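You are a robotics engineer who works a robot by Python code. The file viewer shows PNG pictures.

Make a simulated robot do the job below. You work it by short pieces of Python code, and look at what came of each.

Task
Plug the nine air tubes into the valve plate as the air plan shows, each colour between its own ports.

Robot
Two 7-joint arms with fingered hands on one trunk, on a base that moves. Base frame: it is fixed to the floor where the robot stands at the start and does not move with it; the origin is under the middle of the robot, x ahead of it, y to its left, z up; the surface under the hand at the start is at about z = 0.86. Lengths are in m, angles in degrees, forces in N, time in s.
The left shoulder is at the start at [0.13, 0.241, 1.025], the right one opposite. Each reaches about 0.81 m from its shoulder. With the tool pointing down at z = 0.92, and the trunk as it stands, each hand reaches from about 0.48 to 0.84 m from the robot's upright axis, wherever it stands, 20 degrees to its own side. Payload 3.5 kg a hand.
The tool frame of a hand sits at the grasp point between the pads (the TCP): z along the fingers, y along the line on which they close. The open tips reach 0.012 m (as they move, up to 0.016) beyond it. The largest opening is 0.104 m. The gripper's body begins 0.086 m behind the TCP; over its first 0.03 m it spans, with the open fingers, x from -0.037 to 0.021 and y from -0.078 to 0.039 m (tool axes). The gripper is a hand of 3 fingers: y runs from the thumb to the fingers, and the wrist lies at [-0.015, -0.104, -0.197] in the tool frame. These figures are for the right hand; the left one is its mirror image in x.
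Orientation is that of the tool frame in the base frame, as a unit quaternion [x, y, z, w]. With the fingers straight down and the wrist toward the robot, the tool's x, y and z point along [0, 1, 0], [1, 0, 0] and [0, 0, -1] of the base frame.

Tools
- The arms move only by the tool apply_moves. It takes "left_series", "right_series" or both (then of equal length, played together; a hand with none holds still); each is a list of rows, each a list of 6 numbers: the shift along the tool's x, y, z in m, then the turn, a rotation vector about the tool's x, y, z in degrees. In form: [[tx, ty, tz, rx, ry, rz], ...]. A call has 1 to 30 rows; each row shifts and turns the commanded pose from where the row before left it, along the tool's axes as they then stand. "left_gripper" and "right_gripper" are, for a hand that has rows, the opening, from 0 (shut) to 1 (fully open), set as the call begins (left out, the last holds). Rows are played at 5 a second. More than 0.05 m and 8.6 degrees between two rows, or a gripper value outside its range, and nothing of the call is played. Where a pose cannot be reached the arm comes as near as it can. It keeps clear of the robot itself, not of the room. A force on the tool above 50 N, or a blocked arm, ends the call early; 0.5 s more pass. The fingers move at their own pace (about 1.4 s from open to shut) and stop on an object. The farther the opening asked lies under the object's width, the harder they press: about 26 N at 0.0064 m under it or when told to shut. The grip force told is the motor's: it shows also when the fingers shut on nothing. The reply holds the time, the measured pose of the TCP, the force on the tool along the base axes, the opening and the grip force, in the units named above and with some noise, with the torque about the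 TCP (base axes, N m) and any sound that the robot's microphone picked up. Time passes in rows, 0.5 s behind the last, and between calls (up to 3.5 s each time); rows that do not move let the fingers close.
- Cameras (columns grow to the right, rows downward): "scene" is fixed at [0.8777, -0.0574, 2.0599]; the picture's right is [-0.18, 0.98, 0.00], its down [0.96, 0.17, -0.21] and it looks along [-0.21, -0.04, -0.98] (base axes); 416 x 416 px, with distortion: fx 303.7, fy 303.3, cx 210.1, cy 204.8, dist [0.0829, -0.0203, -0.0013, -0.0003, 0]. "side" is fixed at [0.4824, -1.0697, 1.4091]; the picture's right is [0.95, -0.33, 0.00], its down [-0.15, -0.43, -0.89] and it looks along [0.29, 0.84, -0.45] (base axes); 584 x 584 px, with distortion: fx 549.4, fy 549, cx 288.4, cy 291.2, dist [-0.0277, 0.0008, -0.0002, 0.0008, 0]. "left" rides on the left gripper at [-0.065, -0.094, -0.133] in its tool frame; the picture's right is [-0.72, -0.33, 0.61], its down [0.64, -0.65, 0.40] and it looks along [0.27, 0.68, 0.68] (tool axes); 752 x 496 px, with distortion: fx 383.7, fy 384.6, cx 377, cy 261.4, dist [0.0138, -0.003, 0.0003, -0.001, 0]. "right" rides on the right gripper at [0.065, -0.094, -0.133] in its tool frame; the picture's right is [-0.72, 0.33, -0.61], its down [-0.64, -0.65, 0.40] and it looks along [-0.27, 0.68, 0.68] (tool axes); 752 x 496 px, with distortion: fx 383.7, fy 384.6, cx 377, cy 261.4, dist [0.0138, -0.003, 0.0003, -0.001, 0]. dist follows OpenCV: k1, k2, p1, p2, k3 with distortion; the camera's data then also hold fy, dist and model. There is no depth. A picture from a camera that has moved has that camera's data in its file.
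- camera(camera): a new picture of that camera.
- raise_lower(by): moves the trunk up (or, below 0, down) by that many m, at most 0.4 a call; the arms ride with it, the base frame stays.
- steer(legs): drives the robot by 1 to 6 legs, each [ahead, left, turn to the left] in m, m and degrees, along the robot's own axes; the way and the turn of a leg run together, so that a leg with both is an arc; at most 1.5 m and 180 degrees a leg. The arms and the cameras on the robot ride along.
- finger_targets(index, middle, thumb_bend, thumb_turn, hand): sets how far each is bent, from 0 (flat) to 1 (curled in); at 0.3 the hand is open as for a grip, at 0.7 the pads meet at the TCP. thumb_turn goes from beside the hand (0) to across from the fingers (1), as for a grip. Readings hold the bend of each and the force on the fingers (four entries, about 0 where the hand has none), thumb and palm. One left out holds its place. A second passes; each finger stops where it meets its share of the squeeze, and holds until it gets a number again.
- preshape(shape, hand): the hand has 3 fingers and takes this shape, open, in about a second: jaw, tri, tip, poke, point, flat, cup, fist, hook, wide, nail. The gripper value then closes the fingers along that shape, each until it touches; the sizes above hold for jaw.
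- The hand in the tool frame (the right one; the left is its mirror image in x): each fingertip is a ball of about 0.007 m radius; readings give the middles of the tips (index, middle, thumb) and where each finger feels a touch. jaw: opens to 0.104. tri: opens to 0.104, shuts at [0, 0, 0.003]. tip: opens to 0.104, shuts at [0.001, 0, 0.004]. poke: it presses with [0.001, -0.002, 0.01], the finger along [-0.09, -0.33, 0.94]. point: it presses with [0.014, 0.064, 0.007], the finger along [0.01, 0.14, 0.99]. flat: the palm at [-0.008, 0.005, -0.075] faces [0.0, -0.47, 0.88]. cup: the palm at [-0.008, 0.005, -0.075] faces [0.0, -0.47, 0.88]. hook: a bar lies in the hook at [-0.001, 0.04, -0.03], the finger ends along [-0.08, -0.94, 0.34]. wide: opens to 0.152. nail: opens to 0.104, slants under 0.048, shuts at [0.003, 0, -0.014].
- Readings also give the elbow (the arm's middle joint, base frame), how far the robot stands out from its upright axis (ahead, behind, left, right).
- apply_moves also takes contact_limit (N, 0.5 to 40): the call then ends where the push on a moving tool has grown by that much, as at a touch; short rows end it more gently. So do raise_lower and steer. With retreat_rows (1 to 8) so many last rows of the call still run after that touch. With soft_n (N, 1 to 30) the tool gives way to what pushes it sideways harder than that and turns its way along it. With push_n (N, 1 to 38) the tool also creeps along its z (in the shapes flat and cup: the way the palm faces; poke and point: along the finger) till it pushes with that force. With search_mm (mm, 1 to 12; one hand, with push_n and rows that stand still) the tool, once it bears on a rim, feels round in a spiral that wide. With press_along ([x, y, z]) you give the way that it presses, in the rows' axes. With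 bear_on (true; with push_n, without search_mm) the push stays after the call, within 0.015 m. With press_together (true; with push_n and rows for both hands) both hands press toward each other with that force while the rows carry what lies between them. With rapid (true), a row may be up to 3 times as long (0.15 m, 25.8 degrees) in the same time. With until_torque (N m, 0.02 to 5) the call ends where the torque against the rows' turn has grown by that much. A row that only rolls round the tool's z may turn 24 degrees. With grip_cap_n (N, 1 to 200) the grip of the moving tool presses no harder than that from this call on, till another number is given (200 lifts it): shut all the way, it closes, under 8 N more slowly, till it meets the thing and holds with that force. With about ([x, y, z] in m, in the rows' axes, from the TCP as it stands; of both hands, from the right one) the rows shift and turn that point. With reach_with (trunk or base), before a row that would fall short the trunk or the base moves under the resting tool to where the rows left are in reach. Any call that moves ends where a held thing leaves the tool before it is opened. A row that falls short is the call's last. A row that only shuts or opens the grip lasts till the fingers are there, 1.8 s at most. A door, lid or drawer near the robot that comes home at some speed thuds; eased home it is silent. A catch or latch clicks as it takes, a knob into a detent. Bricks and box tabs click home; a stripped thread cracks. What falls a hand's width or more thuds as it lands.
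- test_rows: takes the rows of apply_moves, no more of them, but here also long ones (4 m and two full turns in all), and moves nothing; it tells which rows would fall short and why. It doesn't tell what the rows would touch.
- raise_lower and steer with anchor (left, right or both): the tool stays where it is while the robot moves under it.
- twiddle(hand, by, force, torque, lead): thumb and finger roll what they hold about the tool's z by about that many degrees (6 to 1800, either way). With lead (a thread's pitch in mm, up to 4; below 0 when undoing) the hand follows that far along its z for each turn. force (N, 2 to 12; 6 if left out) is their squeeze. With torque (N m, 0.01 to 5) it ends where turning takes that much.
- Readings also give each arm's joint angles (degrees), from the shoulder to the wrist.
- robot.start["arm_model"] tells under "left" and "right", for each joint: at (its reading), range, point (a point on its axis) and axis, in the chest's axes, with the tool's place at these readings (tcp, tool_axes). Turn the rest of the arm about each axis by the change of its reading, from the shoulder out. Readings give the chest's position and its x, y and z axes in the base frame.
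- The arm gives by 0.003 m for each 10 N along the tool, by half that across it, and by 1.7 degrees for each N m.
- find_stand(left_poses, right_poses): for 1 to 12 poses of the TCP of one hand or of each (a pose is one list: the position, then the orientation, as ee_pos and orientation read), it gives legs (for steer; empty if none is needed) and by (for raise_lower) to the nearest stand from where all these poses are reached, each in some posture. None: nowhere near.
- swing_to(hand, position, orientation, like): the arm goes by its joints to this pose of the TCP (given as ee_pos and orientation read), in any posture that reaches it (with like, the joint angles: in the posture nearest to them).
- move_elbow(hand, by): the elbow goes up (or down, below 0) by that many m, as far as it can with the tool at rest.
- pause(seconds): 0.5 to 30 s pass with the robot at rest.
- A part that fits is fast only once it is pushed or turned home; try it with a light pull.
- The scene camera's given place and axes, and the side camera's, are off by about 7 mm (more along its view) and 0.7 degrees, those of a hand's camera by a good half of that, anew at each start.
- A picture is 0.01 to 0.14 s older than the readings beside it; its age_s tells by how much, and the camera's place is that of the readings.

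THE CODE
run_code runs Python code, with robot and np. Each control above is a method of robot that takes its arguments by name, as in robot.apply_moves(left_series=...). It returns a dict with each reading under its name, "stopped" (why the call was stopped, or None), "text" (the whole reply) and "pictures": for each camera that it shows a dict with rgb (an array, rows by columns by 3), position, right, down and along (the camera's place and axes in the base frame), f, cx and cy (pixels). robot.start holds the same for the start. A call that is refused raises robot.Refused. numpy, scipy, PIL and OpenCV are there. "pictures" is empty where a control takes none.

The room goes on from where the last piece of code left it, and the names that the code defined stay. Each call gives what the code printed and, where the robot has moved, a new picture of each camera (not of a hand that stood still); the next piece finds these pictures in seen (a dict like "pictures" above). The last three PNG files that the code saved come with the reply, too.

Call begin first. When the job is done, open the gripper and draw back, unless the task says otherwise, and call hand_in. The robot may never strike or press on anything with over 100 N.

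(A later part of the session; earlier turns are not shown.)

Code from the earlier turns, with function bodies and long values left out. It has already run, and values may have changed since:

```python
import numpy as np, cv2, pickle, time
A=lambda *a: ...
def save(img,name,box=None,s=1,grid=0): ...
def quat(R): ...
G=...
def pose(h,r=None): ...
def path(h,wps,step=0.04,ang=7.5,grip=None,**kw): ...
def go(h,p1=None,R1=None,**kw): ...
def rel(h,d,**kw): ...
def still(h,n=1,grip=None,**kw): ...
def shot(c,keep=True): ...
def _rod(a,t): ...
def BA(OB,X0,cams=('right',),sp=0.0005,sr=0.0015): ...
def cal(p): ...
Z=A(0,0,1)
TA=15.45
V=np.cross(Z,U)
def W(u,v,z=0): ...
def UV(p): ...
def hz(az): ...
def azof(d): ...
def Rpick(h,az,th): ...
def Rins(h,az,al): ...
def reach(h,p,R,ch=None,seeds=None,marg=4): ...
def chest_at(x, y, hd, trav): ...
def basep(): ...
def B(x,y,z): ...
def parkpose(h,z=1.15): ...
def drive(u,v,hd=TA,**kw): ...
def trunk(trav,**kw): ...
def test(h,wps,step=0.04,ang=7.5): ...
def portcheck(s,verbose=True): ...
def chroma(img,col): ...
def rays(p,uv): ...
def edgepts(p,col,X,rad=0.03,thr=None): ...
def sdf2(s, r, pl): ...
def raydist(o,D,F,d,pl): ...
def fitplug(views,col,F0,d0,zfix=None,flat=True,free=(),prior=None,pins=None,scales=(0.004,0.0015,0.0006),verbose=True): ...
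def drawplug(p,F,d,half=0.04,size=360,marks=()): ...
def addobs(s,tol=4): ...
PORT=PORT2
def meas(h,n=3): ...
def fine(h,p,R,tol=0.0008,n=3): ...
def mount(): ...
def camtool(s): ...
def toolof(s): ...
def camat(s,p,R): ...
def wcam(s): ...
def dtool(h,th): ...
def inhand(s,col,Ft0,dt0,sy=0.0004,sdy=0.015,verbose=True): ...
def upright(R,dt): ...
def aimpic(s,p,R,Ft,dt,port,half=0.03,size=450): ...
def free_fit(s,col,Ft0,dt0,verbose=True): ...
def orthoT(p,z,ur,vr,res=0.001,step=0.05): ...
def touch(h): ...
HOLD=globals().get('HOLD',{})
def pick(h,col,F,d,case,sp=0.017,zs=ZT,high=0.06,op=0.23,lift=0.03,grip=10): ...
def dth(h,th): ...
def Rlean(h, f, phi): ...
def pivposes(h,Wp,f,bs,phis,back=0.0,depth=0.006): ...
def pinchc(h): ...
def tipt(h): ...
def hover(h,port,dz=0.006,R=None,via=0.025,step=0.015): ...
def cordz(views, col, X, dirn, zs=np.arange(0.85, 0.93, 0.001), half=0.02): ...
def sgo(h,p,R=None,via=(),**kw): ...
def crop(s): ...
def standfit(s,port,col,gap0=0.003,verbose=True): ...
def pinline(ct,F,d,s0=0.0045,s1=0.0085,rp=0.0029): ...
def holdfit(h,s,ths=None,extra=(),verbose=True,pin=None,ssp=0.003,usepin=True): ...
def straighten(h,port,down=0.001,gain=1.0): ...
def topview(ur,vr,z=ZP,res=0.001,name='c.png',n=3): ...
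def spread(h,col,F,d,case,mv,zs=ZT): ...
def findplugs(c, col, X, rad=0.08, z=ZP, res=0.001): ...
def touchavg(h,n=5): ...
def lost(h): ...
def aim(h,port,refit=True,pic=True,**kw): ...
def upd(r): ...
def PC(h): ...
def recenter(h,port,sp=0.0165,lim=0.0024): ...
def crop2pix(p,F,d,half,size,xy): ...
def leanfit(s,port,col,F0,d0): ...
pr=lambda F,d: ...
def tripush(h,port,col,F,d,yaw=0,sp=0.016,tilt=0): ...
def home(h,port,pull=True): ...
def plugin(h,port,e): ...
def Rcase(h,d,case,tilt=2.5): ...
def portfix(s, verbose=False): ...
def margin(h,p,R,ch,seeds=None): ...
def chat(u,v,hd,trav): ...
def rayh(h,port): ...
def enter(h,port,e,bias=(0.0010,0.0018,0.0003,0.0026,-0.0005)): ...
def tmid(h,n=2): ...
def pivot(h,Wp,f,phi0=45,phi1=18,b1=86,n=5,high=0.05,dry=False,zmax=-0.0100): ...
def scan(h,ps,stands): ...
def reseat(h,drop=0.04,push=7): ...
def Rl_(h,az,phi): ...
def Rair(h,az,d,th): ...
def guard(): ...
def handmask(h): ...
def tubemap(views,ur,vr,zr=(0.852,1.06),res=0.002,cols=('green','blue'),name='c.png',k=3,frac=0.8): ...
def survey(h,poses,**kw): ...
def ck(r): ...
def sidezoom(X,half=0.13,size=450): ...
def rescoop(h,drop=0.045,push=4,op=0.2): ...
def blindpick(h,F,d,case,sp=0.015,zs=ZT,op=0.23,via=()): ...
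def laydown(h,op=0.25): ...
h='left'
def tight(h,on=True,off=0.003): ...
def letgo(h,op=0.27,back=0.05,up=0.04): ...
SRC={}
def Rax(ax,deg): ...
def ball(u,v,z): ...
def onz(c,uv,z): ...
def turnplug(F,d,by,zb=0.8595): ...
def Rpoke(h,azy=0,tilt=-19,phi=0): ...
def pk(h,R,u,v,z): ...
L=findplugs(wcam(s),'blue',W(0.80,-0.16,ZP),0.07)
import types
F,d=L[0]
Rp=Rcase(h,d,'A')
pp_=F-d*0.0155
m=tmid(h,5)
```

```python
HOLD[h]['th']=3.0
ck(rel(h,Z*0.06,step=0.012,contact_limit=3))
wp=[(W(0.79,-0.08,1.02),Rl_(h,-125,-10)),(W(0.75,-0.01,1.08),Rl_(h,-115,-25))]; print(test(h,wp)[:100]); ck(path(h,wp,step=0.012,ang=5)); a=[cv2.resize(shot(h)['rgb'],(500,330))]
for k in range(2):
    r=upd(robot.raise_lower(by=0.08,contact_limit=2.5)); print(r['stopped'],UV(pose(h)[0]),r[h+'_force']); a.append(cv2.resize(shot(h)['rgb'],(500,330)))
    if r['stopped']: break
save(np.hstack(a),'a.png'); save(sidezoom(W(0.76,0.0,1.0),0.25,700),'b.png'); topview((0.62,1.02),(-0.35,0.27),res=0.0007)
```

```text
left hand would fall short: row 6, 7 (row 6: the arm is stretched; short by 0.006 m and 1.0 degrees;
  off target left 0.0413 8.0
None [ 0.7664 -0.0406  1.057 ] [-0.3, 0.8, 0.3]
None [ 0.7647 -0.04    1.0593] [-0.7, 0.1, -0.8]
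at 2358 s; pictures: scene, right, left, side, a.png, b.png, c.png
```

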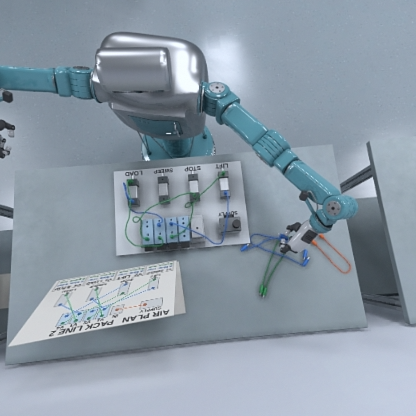

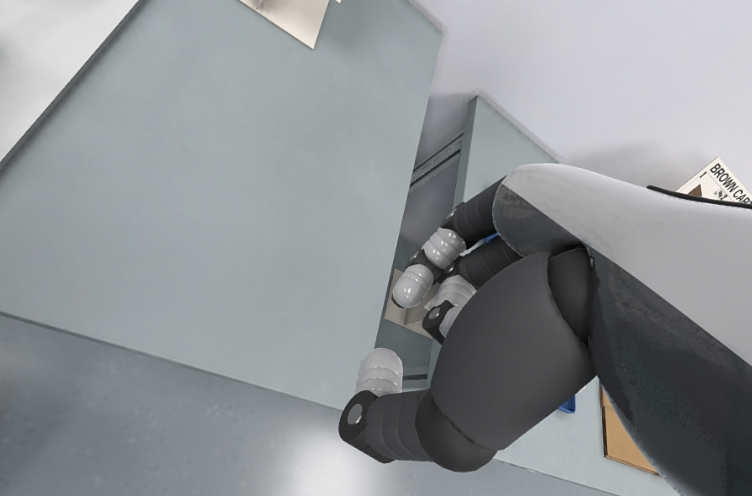

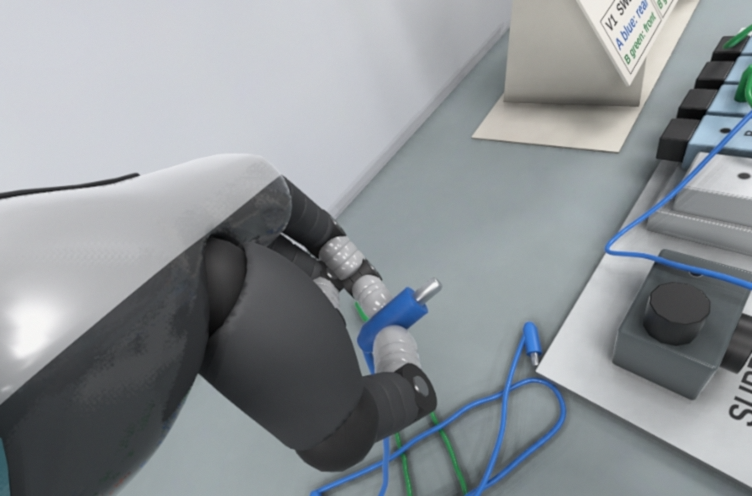

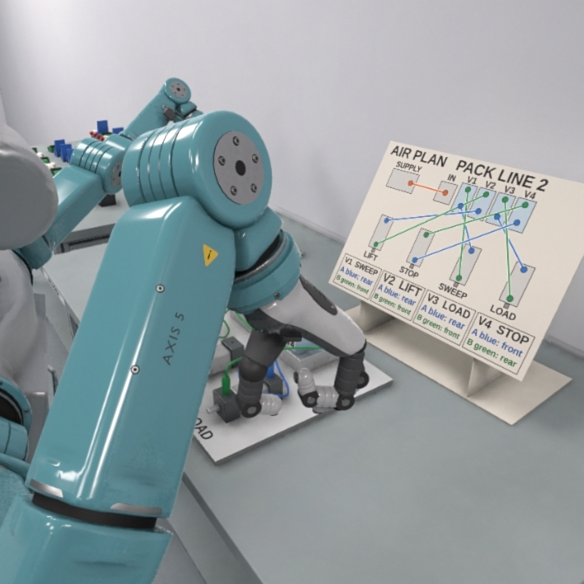

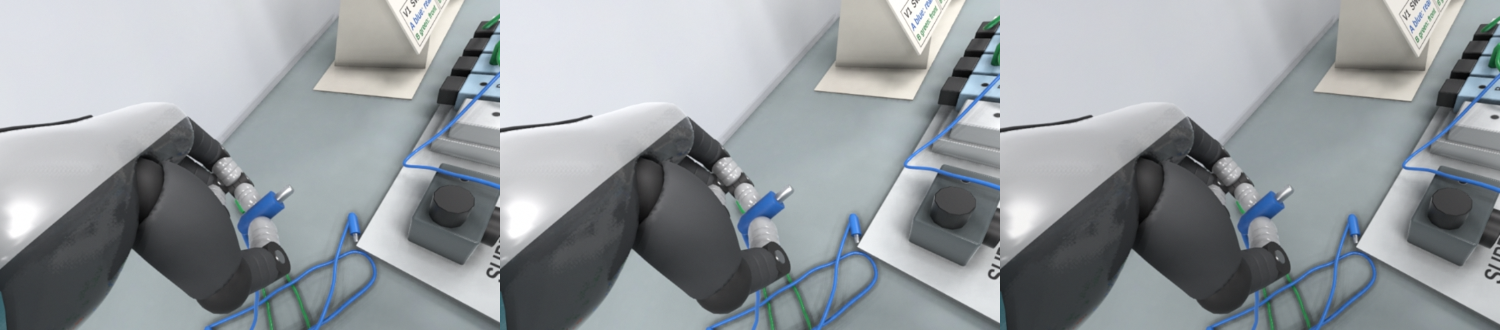

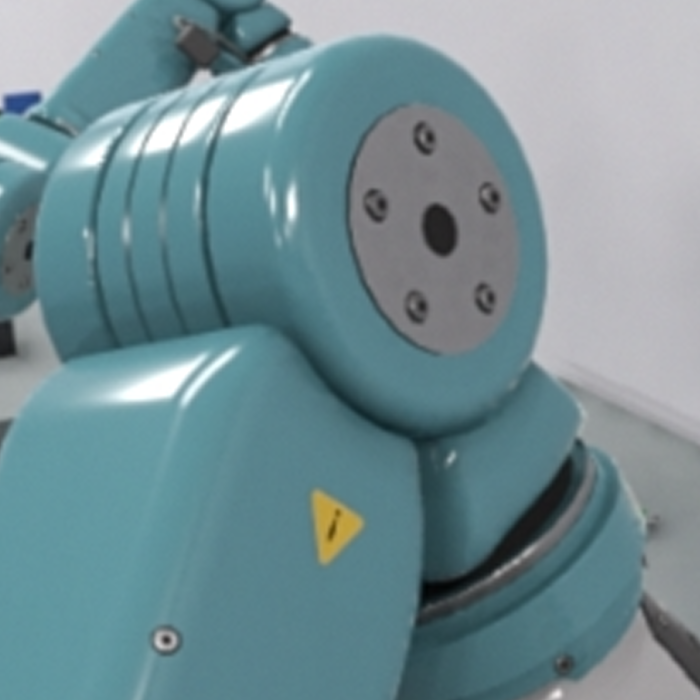

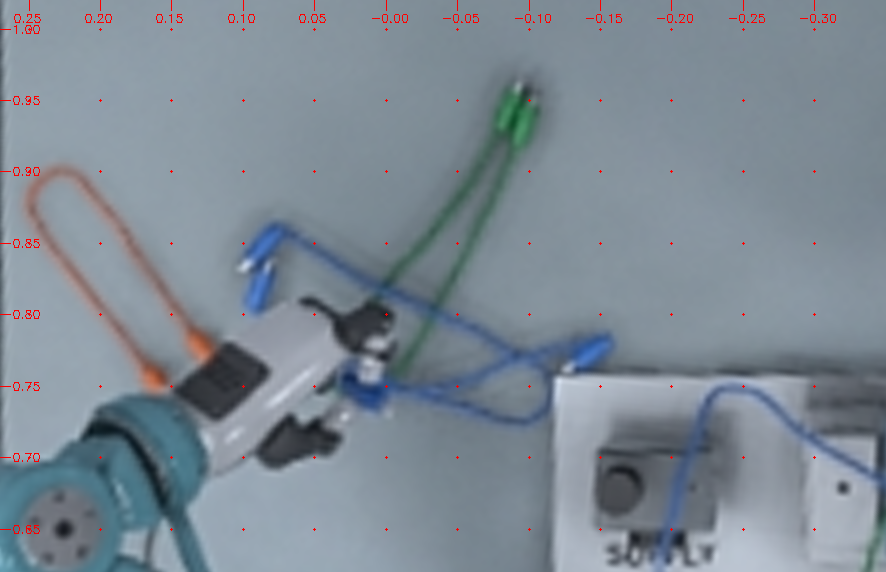

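```python
ck(go(h,W(0.74,-0.05,1.05),Rl_(h,-110,-15),step=0.012,ang=5))
r=drive(0.07,-0.24,hd=TA-3,anchor='left'); print(r['stopped'],UV(pose(h)[0]))
ck(sgo(h,W(0.73,-0.01,1.08),Rl_(h,-100,-25),step=0.012,ang=5)); a=[cv2.resize(shot(h)['rgb'],(500,330))]
for k in range(2):
    r=upd(robot.raise_lower(by=0.08,contact_limit=2.5)); print(r['stopped'],UV(pose(h)[0]),r[h+'_force']); a.append(cv2.resize(shot(h)['rgb'],(500,330)))
    if r['stopped']: break
save(np.hstack(a),'a.png'); save(sidezoom(W(0.76,0.0,1.0),0.25,700),'b.png'); topview((0.62,1.02),(-0.35,0.27),res=0.0007)
```

```text
base [ 0.0719 -0.25  ] 13.0
None [ 0.7395 -0.0501  1.0502]
None [ 0.7287 -0.0098  1.161 ] [0.6, 0.0, -0.6]
None [ 0.7287 -0.0102  1.2383] [1.2, 0.1, -0.3]
at 2378 s; pictures: scene, right, left, side, a.png, b.png, c.png
```

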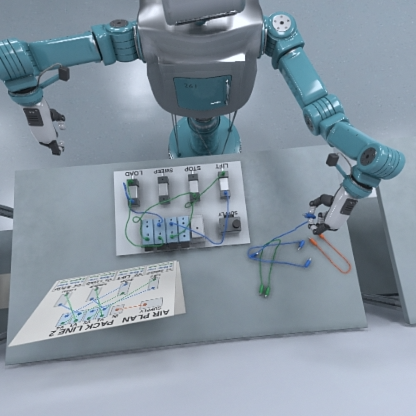

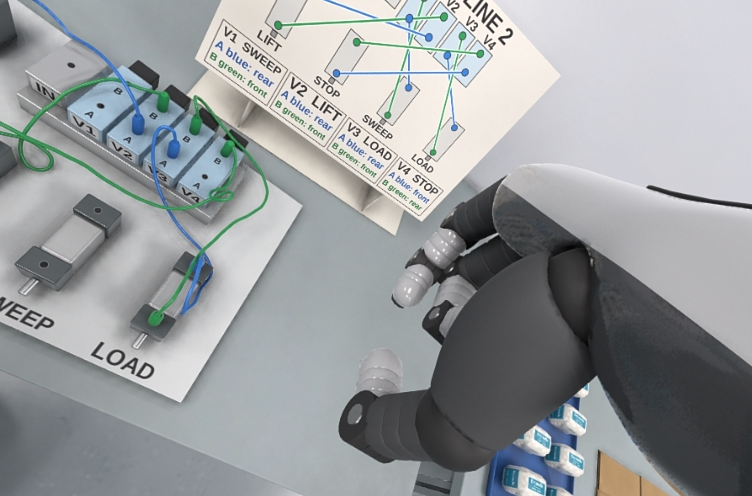

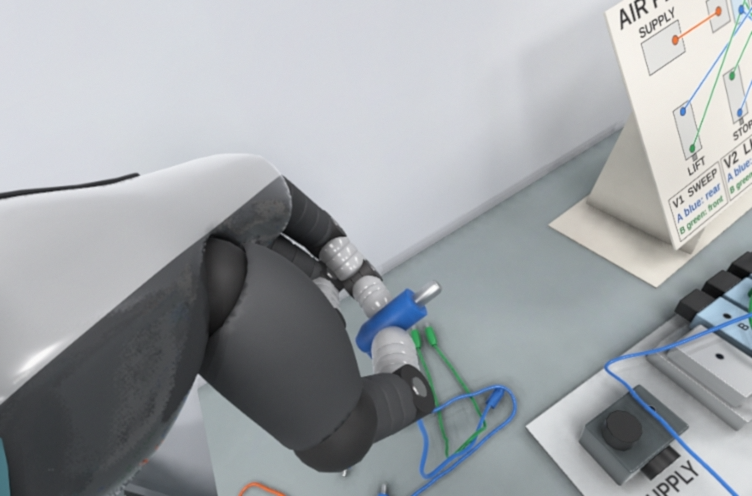

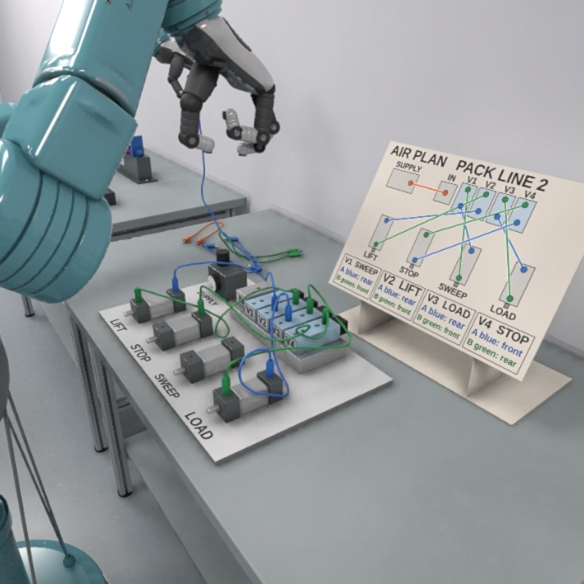

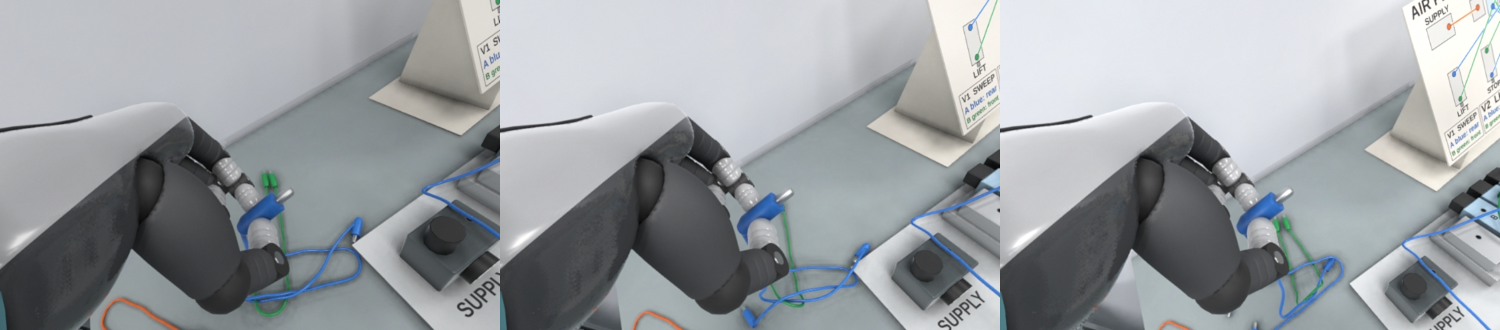

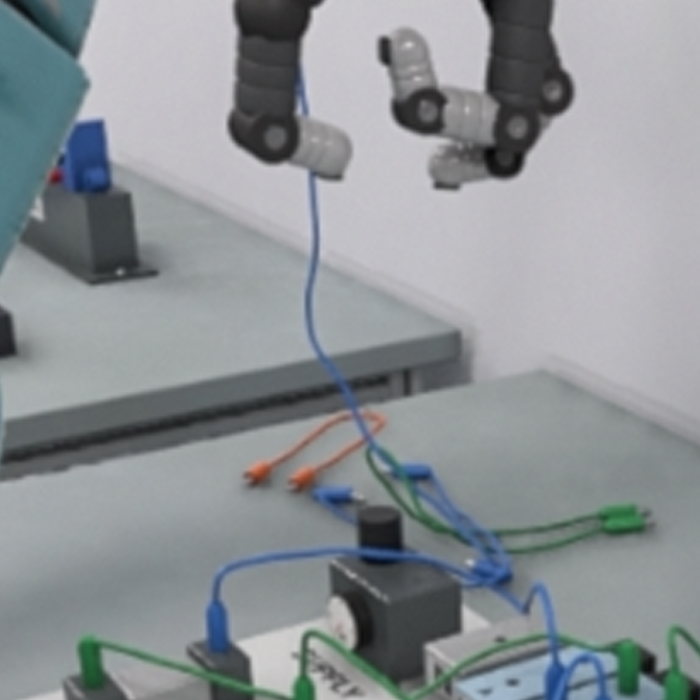

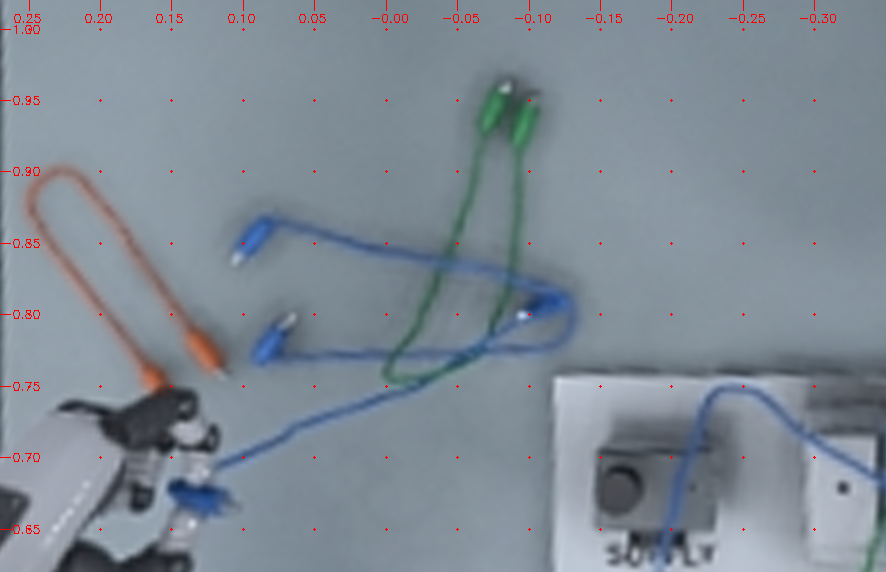

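```python
a=[]
for k in range(2):
    r=upd(robot.raise_lower(by=0.06,contact_limit=2.5)); print(r['stopped'],UV(pose(h)[0]),r[h+'_force']); a.append(sidezoom(W(0.78,-0.03,0.97),0.18,600))
    if r['stopped']: break
save(np.hstack(a),'b.png'); topview((0.62,1.02),(-0.35,0.27),res=0.0007)
```

```text
None [ 0.7284 -0.0093  1.2996] [-0.7, 0.7, -0.9]
None [ 0.729  -0.0098  1.3602] [-0.2, -0.7, 0.3]
at 2387 s; pictures: scene, right, left, side, b.png, c.png
```

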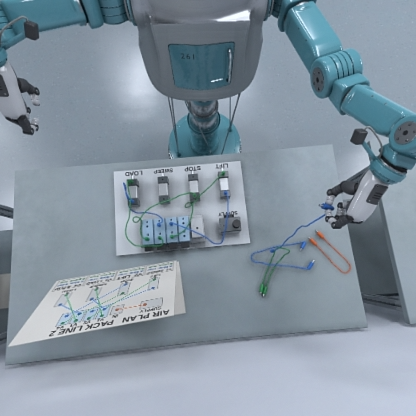

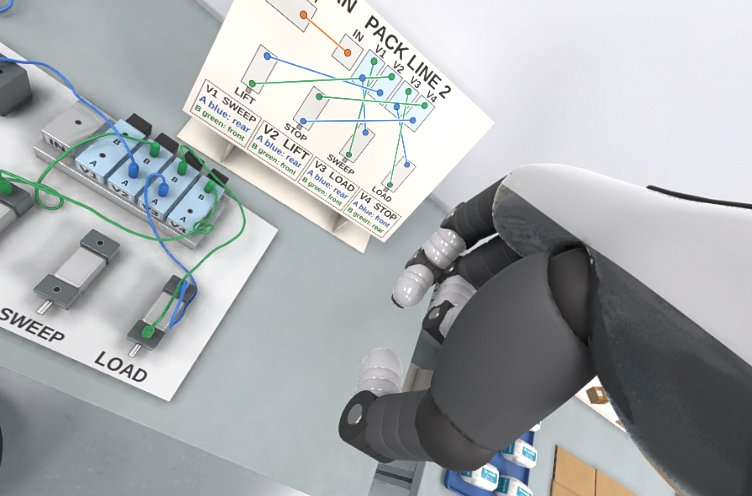

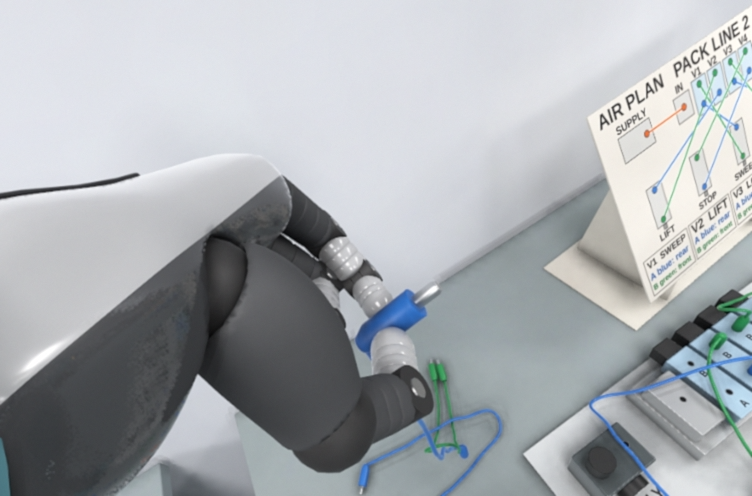

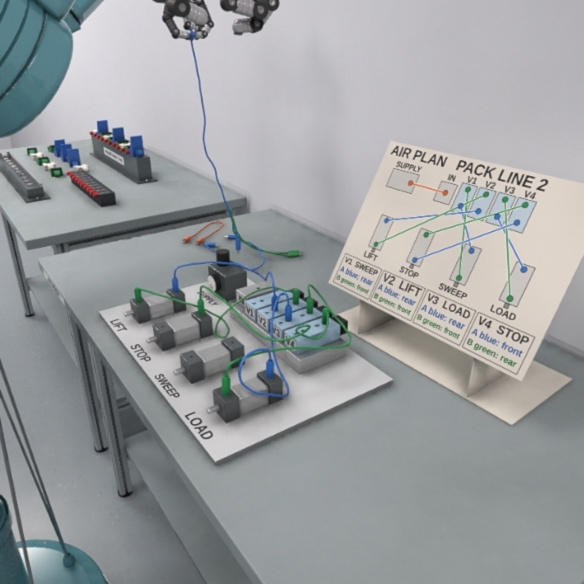

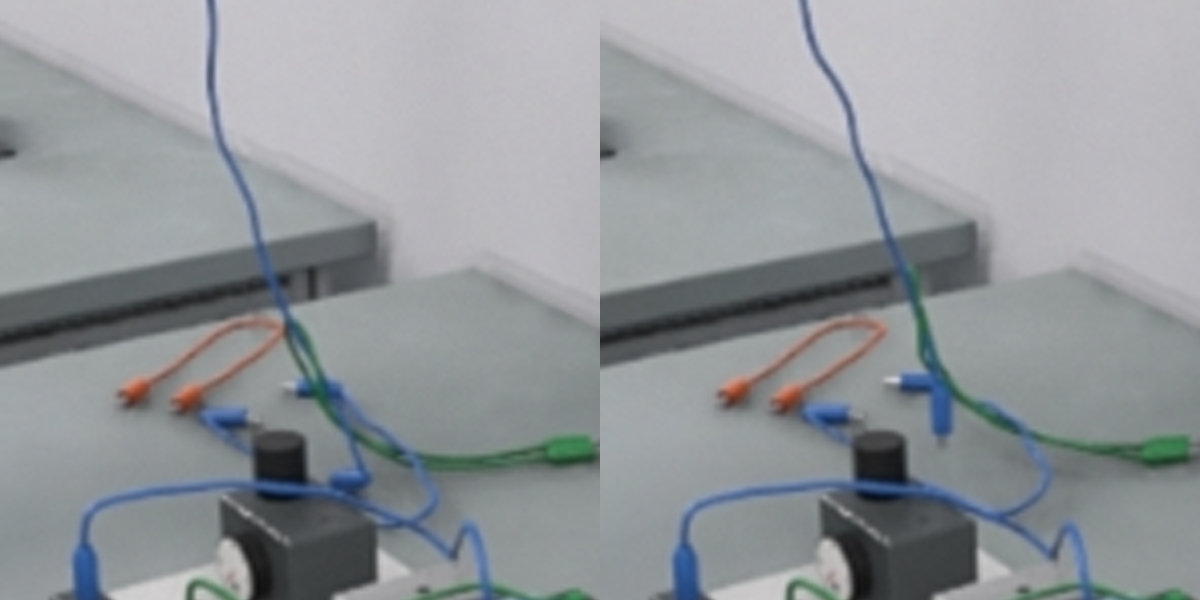

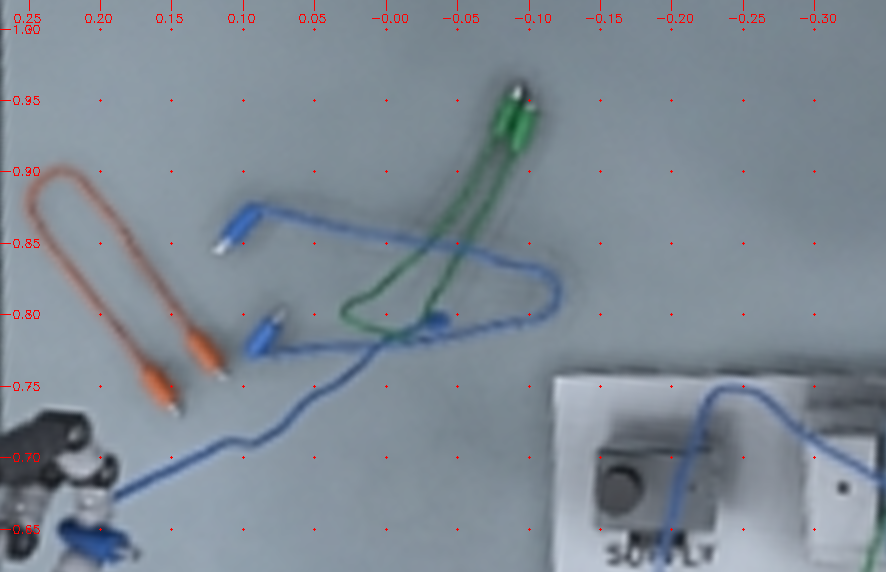

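```python
a=[]
r=ck(sgo(h,W(0.68,0.0,1.385),step=0.01,contact_limit=2.5)); a.append(sidezoom(W(0.75,-0.02,0.97),0.18,600))
r=ck(sgo(h,W(0.63,0.02,1.41),step=0.01,contact_limit=2.5)); still(h,4); a.append(sidezoom(W(0.75,-0.02,0.97),0.18,600))
save(np.hstack(a),'b.png'); topview((0.55,1.02),(-0.35,0.27),res=0.0007)
```

```text
at 2395 s; pictures: scene, left, side, b.png, c.png
```

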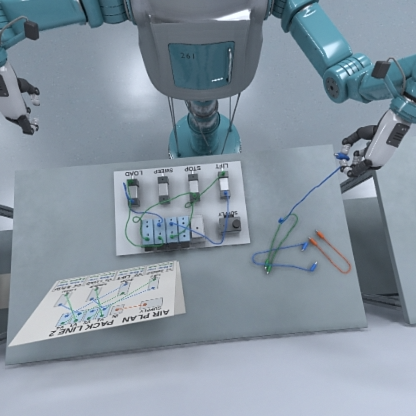

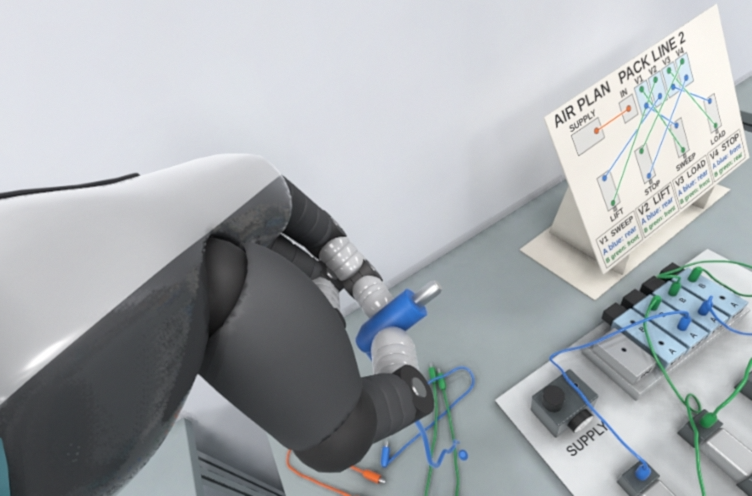

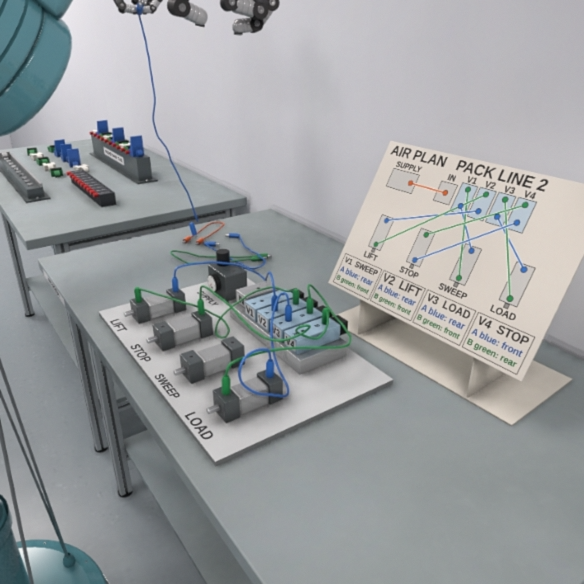

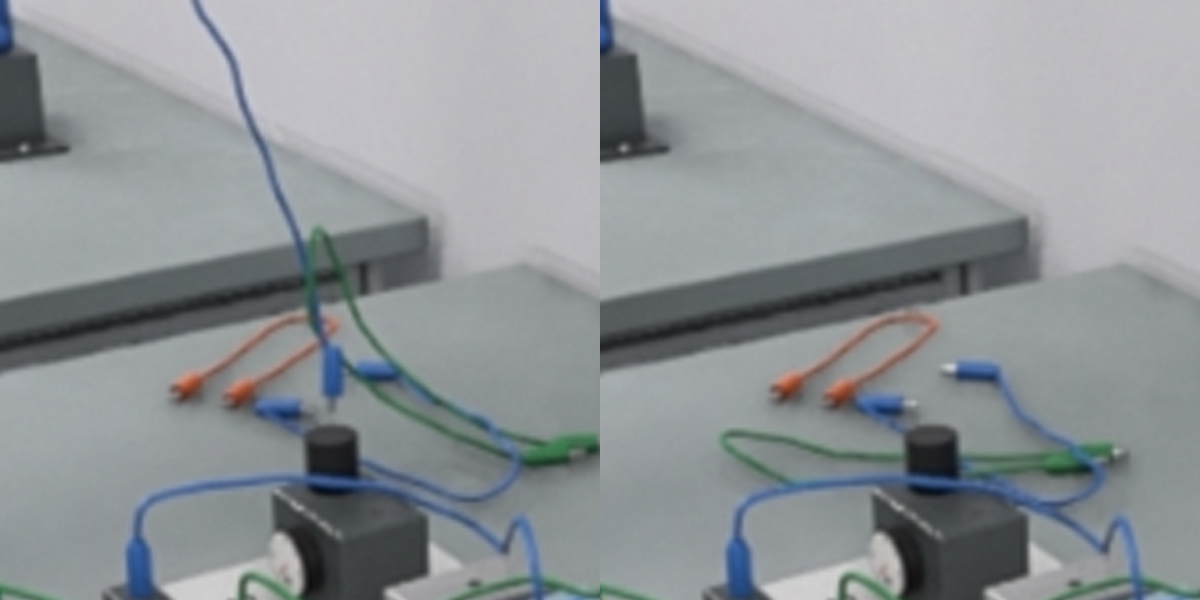

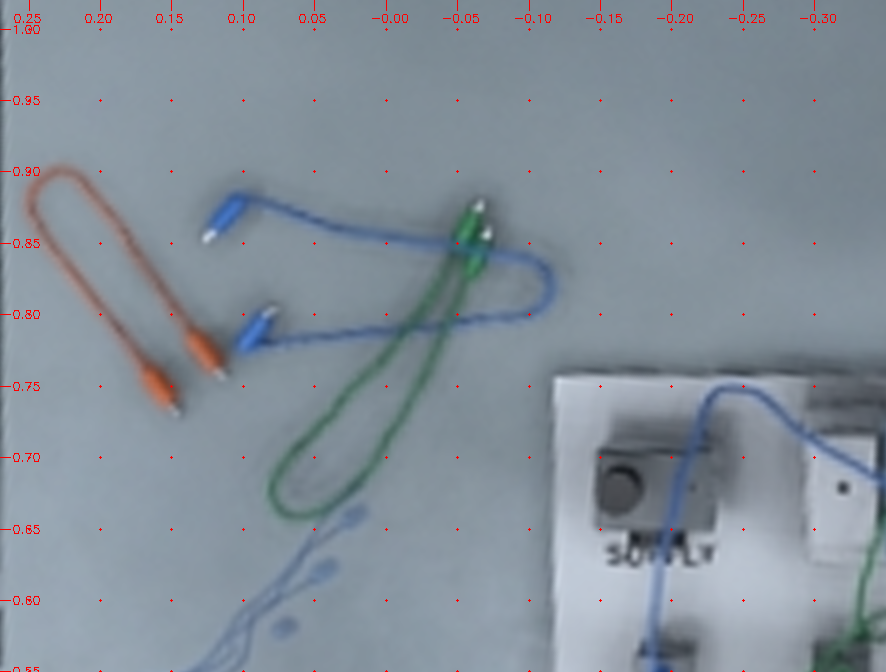

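```python
ck(sgo(h,W(0.54,0.07,1.40),Rl_(h,-90,-20),step=0.008,ang=3))
r=drive(-0.02,-0.41,anchor='left'); print(r['stopped'],UV(pose(h)[0]))
upd(robot.pause(seconds=6)); print(G['st']['trunk travel left (down, up)'])
save(sidezoom(W(0.55,0.05,1.0),0.2,600),'b.png'); topview((0.38,0.80),(-0.35,0.27),z=0.93,res=0.0007)
```

```text
base [-0.0269 -0.4043] 15.0
None [0.5417 0.0684 1.4005]
[-0.423, 0.331]
at 2415 s; pictures: scene, right, left, side, b.png, c.png
```

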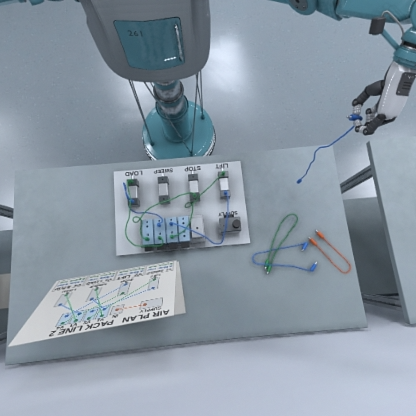

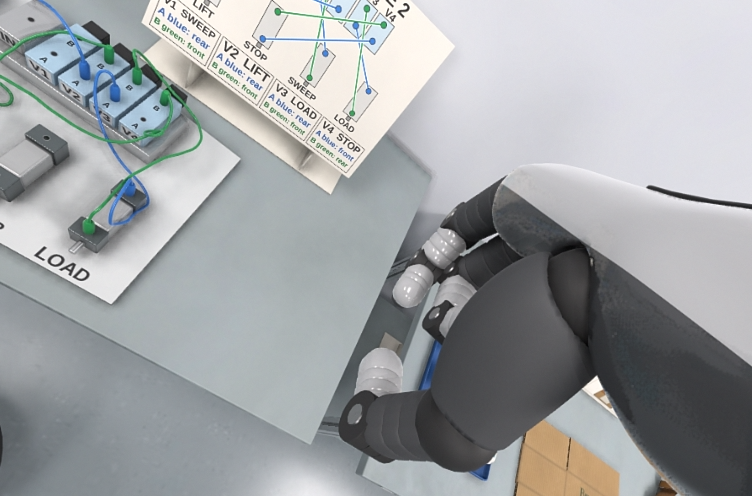

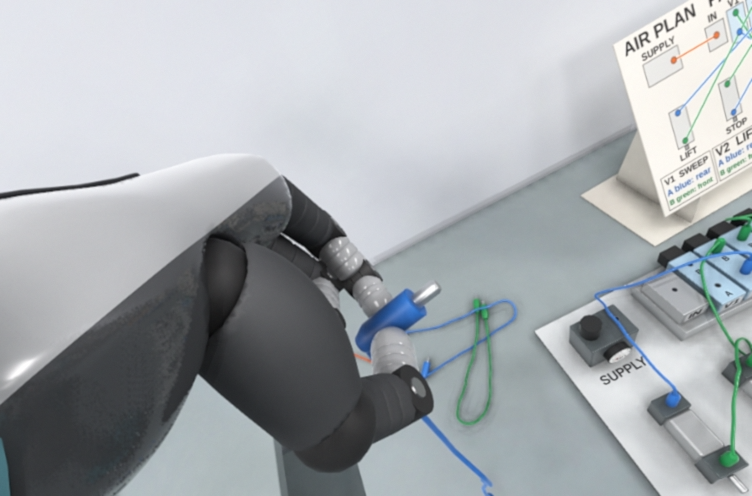

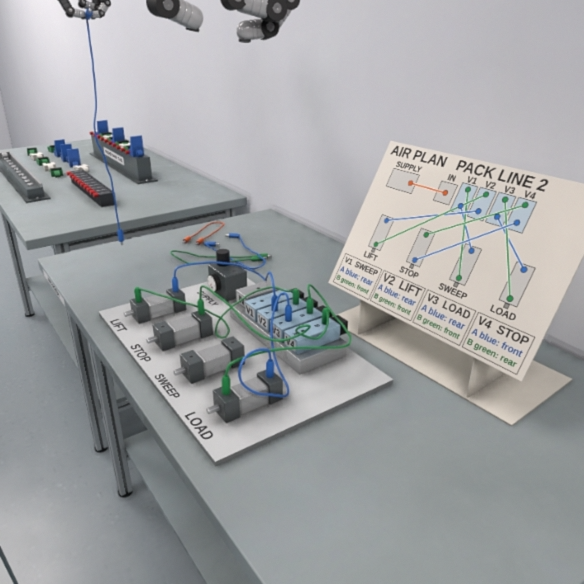

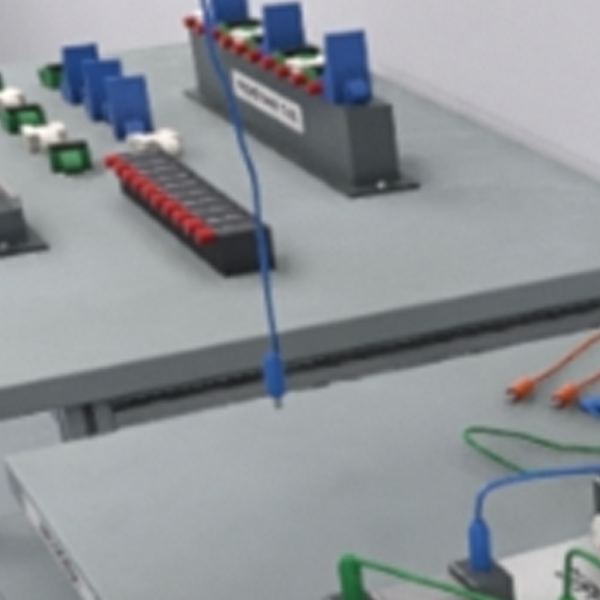

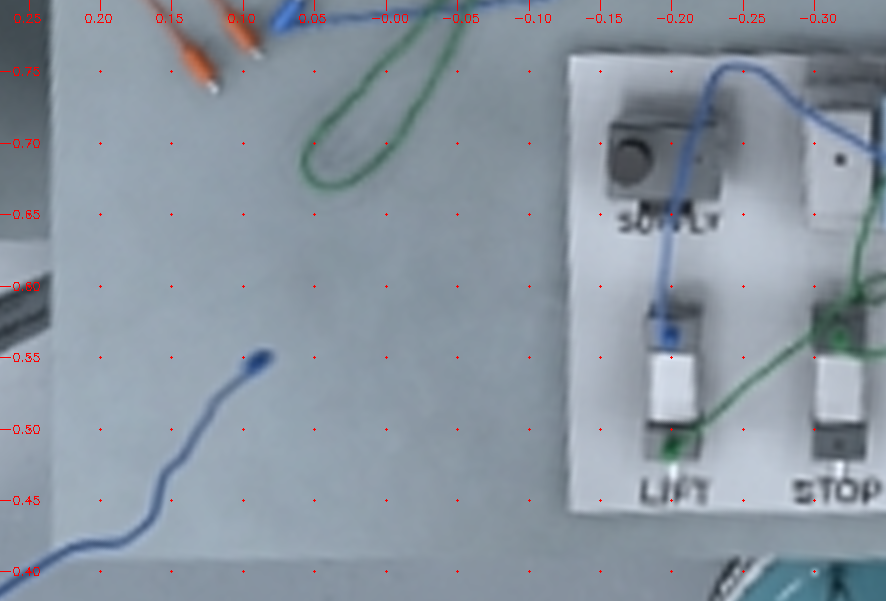

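```python
upd(robot.raise_lower(by=-0.075)); print(UV(pose(h)[0]))
ck(sgo(h,W(0.62,0.0,1.29),Rl_(h,-90,-10),step=0.01,ang=3)); upd(robot.raise_lower(by=-0.03))
ck(sgo(h,W(0.58,-0.10,1.235),Rl_(h,-90,0),step=0.012,ang=3)); upd(robot.raise_lower(by=-0.028))
ck(sgo(h,W(0.53,-0.20,1.13),Rl_(h,-90,15),step=0.012,ang=3)); ck(sgo(h,W(0.49,-0.265,1.02),Rl_(h,-90,35),step=0.012,ang=3))
print(tmid(h,2)*1000,G['st']['trunk travel left (down, up)']); pivot(h,PORT['STOPf']+V*0.020,-V,dry=True); topview((0.38,0.80),(-0.45,0.27),res=0.0007)
```

```text
[0.5407 0.0673 1.3778]
left hand would fall short: row 1, 2, 3, 4 (row 1: joint 4 at its end (1 is at the shoulder); short by 0.023 m and 2.0 degrees; another posture of the arm reaches the last pose; with reach_with the robot looks for a place from which the rows are in reach)
left fingertips at the last pose, as now bent (base frame): [[0.606, 0.168, 1.303], [0.589, 0.184, 1.345], [0.585, 0.164, 1.306]]
Traceback (most recent call last):
  File "code229", line 2, in <module>
    ck(sgo(h,W(0.62,0.0,1.29),Rl_(h,-90,-10),step=0.01,ang=3)); upd(robot.raise_lower(by=-0.03))
       ~~~^^^^^^^^^^^^^^^^^^^^^^^^^^^^^^^^^^^^^^^^^^^^^^^^^^^
RuntimeError: reach
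at 2417 s; pictures: scene, right, left, side
```

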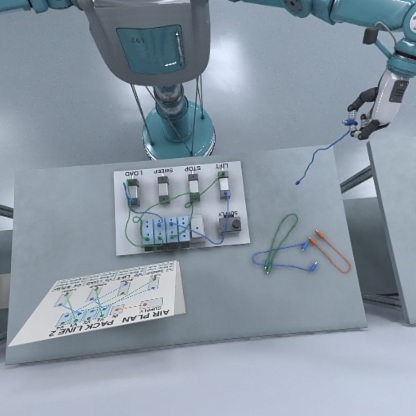

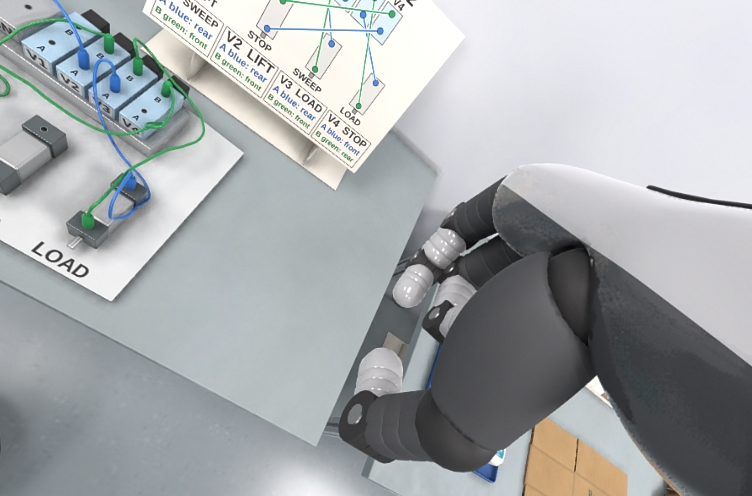

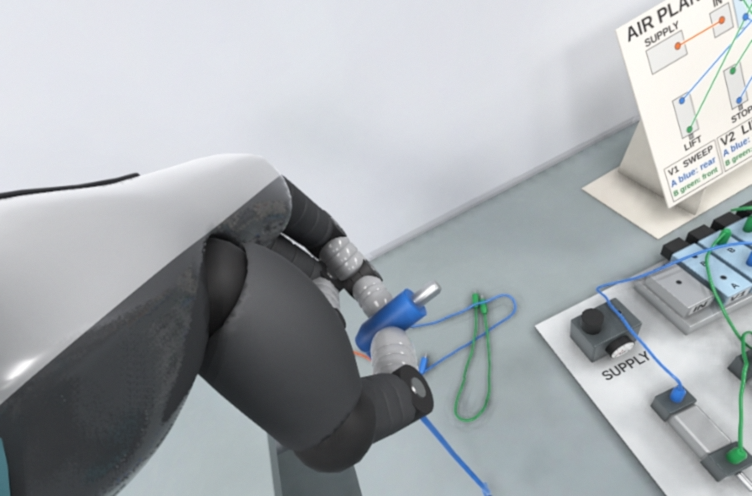

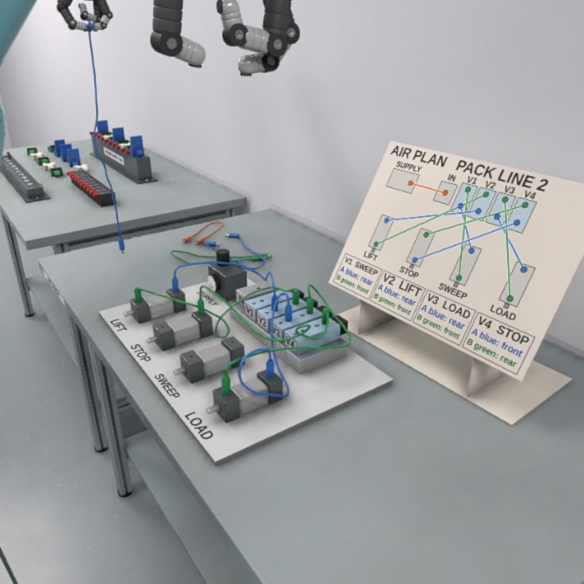

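```python
print(G['st'][h+'_joints'] if h+'_joints' in G['st'] else [k for k in G['st'].keys()]); print(G['st']['trunk travel left (down, up)'])
p,R=pose(h)
for wp in ([(W(0.535,0.06,1.325),R)],[(W(0.535,0.06,1.325),R),(W(0.60,0.0,1.285),Rl_(h,-90,-10))]):
    print(test(h,wp)[:260])
```

```text
['stopped', 'text', 'time', 'left_ee_pos', 'left_orientation', 'left_force', 'left_wrist_torque', 'left_gripper_width', 'left_finger_force', 'left_shape', 'left_bend', 'left_finger forces', 'left_fingertips', 'left_joint angles', 'left_elbow', 'right_ee_pos', 'right_orientation', 'right_force', 'right_wrist_torque', 'right_gripper_width', 'right_finger_force', 'right_shape', 'right_bend', 'right_finger forces', 'right_fingertips', 'right_joint angles', 'right_elbow', 'trunk travel left (down, up)', 'robot x, y, heading', 'stands out', 'chest position', 'chest axes', 'pictures', 'arm_model', 'taken', "right joints allow a turn about the tool's z of", 'left_mean force', 'right_mean force', "left joints allow a turn about the tool's z of", 'right hand out of reach, approached as far as the arm can', 'left_touch', 'stopped in row 10 (left hand)', 'stopped in row 9 (left hand)', 'stopped in row 7 (left hand)', 'heard', 'stopped in row 11 (left hand)', 'left hand out of reach, approached as far as the arm can', 'stopped in row 5 (left hand)', 'stopped in row 6 (left hand)', 'stopped in row 8 (left hand)', 'stopped in row 3 (left hand)', 'stopped in row 2 (left hand)', 'right_touch', 'stopped in row 7 (right hand)', 'stopped in row 8 (right hand)', 'stopped in row 3 (right hand)', 'stopped in row 4 (right hand)', 'stopped in row 4 (left hand)', 'stopped in row 12 (left hand)', 'stopped in row 5 (right hand)', 'stopped in row 12 (right hand)', 'stopped in row 6 (right hand)', 'stopped in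 row 9 (right hand)', 'stopped in row 19 (left hand)', 'stopped in row 14 (left hand)']
[-0.4, 0.355]
left hand would fall short: row 1, 2 (row 1: joint 4 at its end (1 is at the shoulder); short by 0.024 m and 0.0 degrees; another posture of the arm reaches the last pose; with reach_with the robot looks for a place from which the rows are in reach)
left finge
left hand would fall short: row 1, 2, 4 (row 1: joint 4 at its end (1 is at the shoulder); short by 0.024 m and 0.0 degrees; another posture of the arm reaches the last pose; with reach_with the robot looks for a place from which the rows are in reach)
left fi
at 2419 s; pictures: scene, side
```

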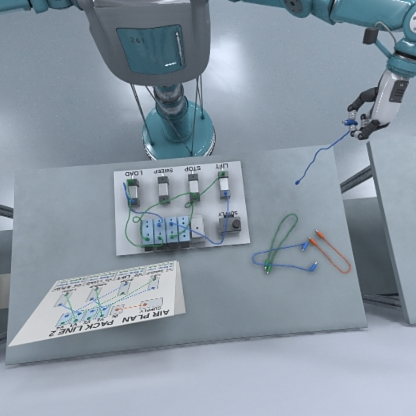

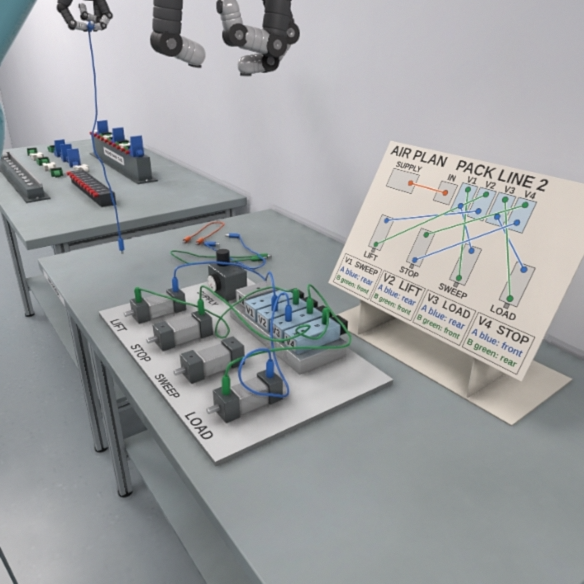

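```python
print(G['st']['left_joint angles'],G['st']['left_elbow'],G['st']['chest position'])
am=robot.start['arm_model']['left']
for j in (am['joints'] if isinstance(am,dict) and 'joints' in am else am): print(j)
for dv in [(-0.03,-0.03,0),(0,-0.05,-0.03),(-0.05,-0.05,-0.05),(0,-0.08,0)]:
    print(dv,test(h,[(p+W(*dv),R)])[:160])
```

```text
[124.5, 33.5, -36.1, 1.4, 53.3, -93.0, -20.5] [0.2295, 0.0488, 1.458] [0.1061, -0.3913, 1.3059]
at
range
point
axis
slides
tcp
tool_axes
(-0.03, -0.03, 0) left hand would fall short: row 1, 2 (row 1: joint 4 at its end (1 is at the shoulder); short by 0.021 m and 0.0 degrees; another posture of the arm reaches the
(0, -0.05, -0.03) left hand would fall short: row 1, 2 (row 1: joint 4 at its end (1 is at the shoulder); short by 0.027 m and 0.0 degrees; another posture of the arm reaches the
(-0.05, -0.05, -0.05) left hand would fall short: row 1, 2, 3 (row 1: joint 4 at its end (1 is at the shoulder); short by 0.028 m and 0.0 degrees; another posture of the arm reaches 
(0, -0.08, 0) left hand would fall short: row 1, 2 (row 1: joint 4 at its end (1 is at the shoulder); short by 0.037 m and 0.0 degrees; another posture of the arm reaches the
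at 2419 s; pictures: scene, side
```

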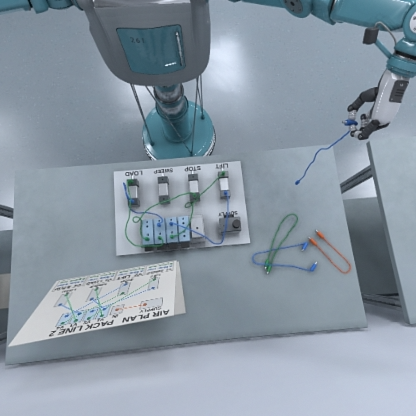

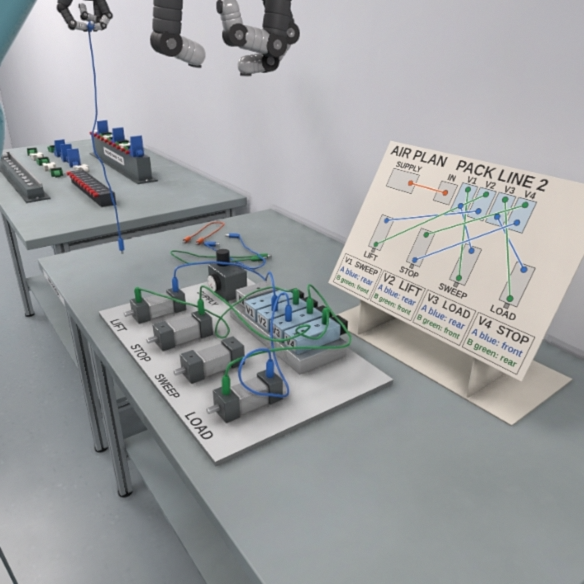

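```python
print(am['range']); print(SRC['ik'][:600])
r=upd(robot.swing_to(hand='left',position=[float(x) for x in W(0.54,0.06,1.36)],orientation=[float(x) for x in quat(R)],like=[110,33,-36,45,53,-85,-20]))
print(r['stopped'],G['st']['left_joint angles'],UV(pose(h)[0]),tmid(h,2)*1000); upd(robot.pause(seconds=3))
```

```text
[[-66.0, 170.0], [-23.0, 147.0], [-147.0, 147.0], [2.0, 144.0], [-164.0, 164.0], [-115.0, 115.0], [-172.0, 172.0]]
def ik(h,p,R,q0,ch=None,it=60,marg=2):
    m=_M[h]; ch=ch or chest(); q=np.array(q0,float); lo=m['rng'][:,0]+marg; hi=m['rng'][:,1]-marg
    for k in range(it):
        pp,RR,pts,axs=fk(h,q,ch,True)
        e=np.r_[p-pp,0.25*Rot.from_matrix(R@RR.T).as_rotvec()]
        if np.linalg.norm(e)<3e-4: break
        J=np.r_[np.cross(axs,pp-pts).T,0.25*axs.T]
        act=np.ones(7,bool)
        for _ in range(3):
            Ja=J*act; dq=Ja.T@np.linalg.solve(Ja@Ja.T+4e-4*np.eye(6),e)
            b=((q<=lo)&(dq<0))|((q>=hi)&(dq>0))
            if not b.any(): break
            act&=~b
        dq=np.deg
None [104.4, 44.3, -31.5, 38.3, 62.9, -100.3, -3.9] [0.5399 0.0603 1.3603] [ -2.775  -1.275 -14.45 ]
at 2424 s; pictures: scene, left, side
```

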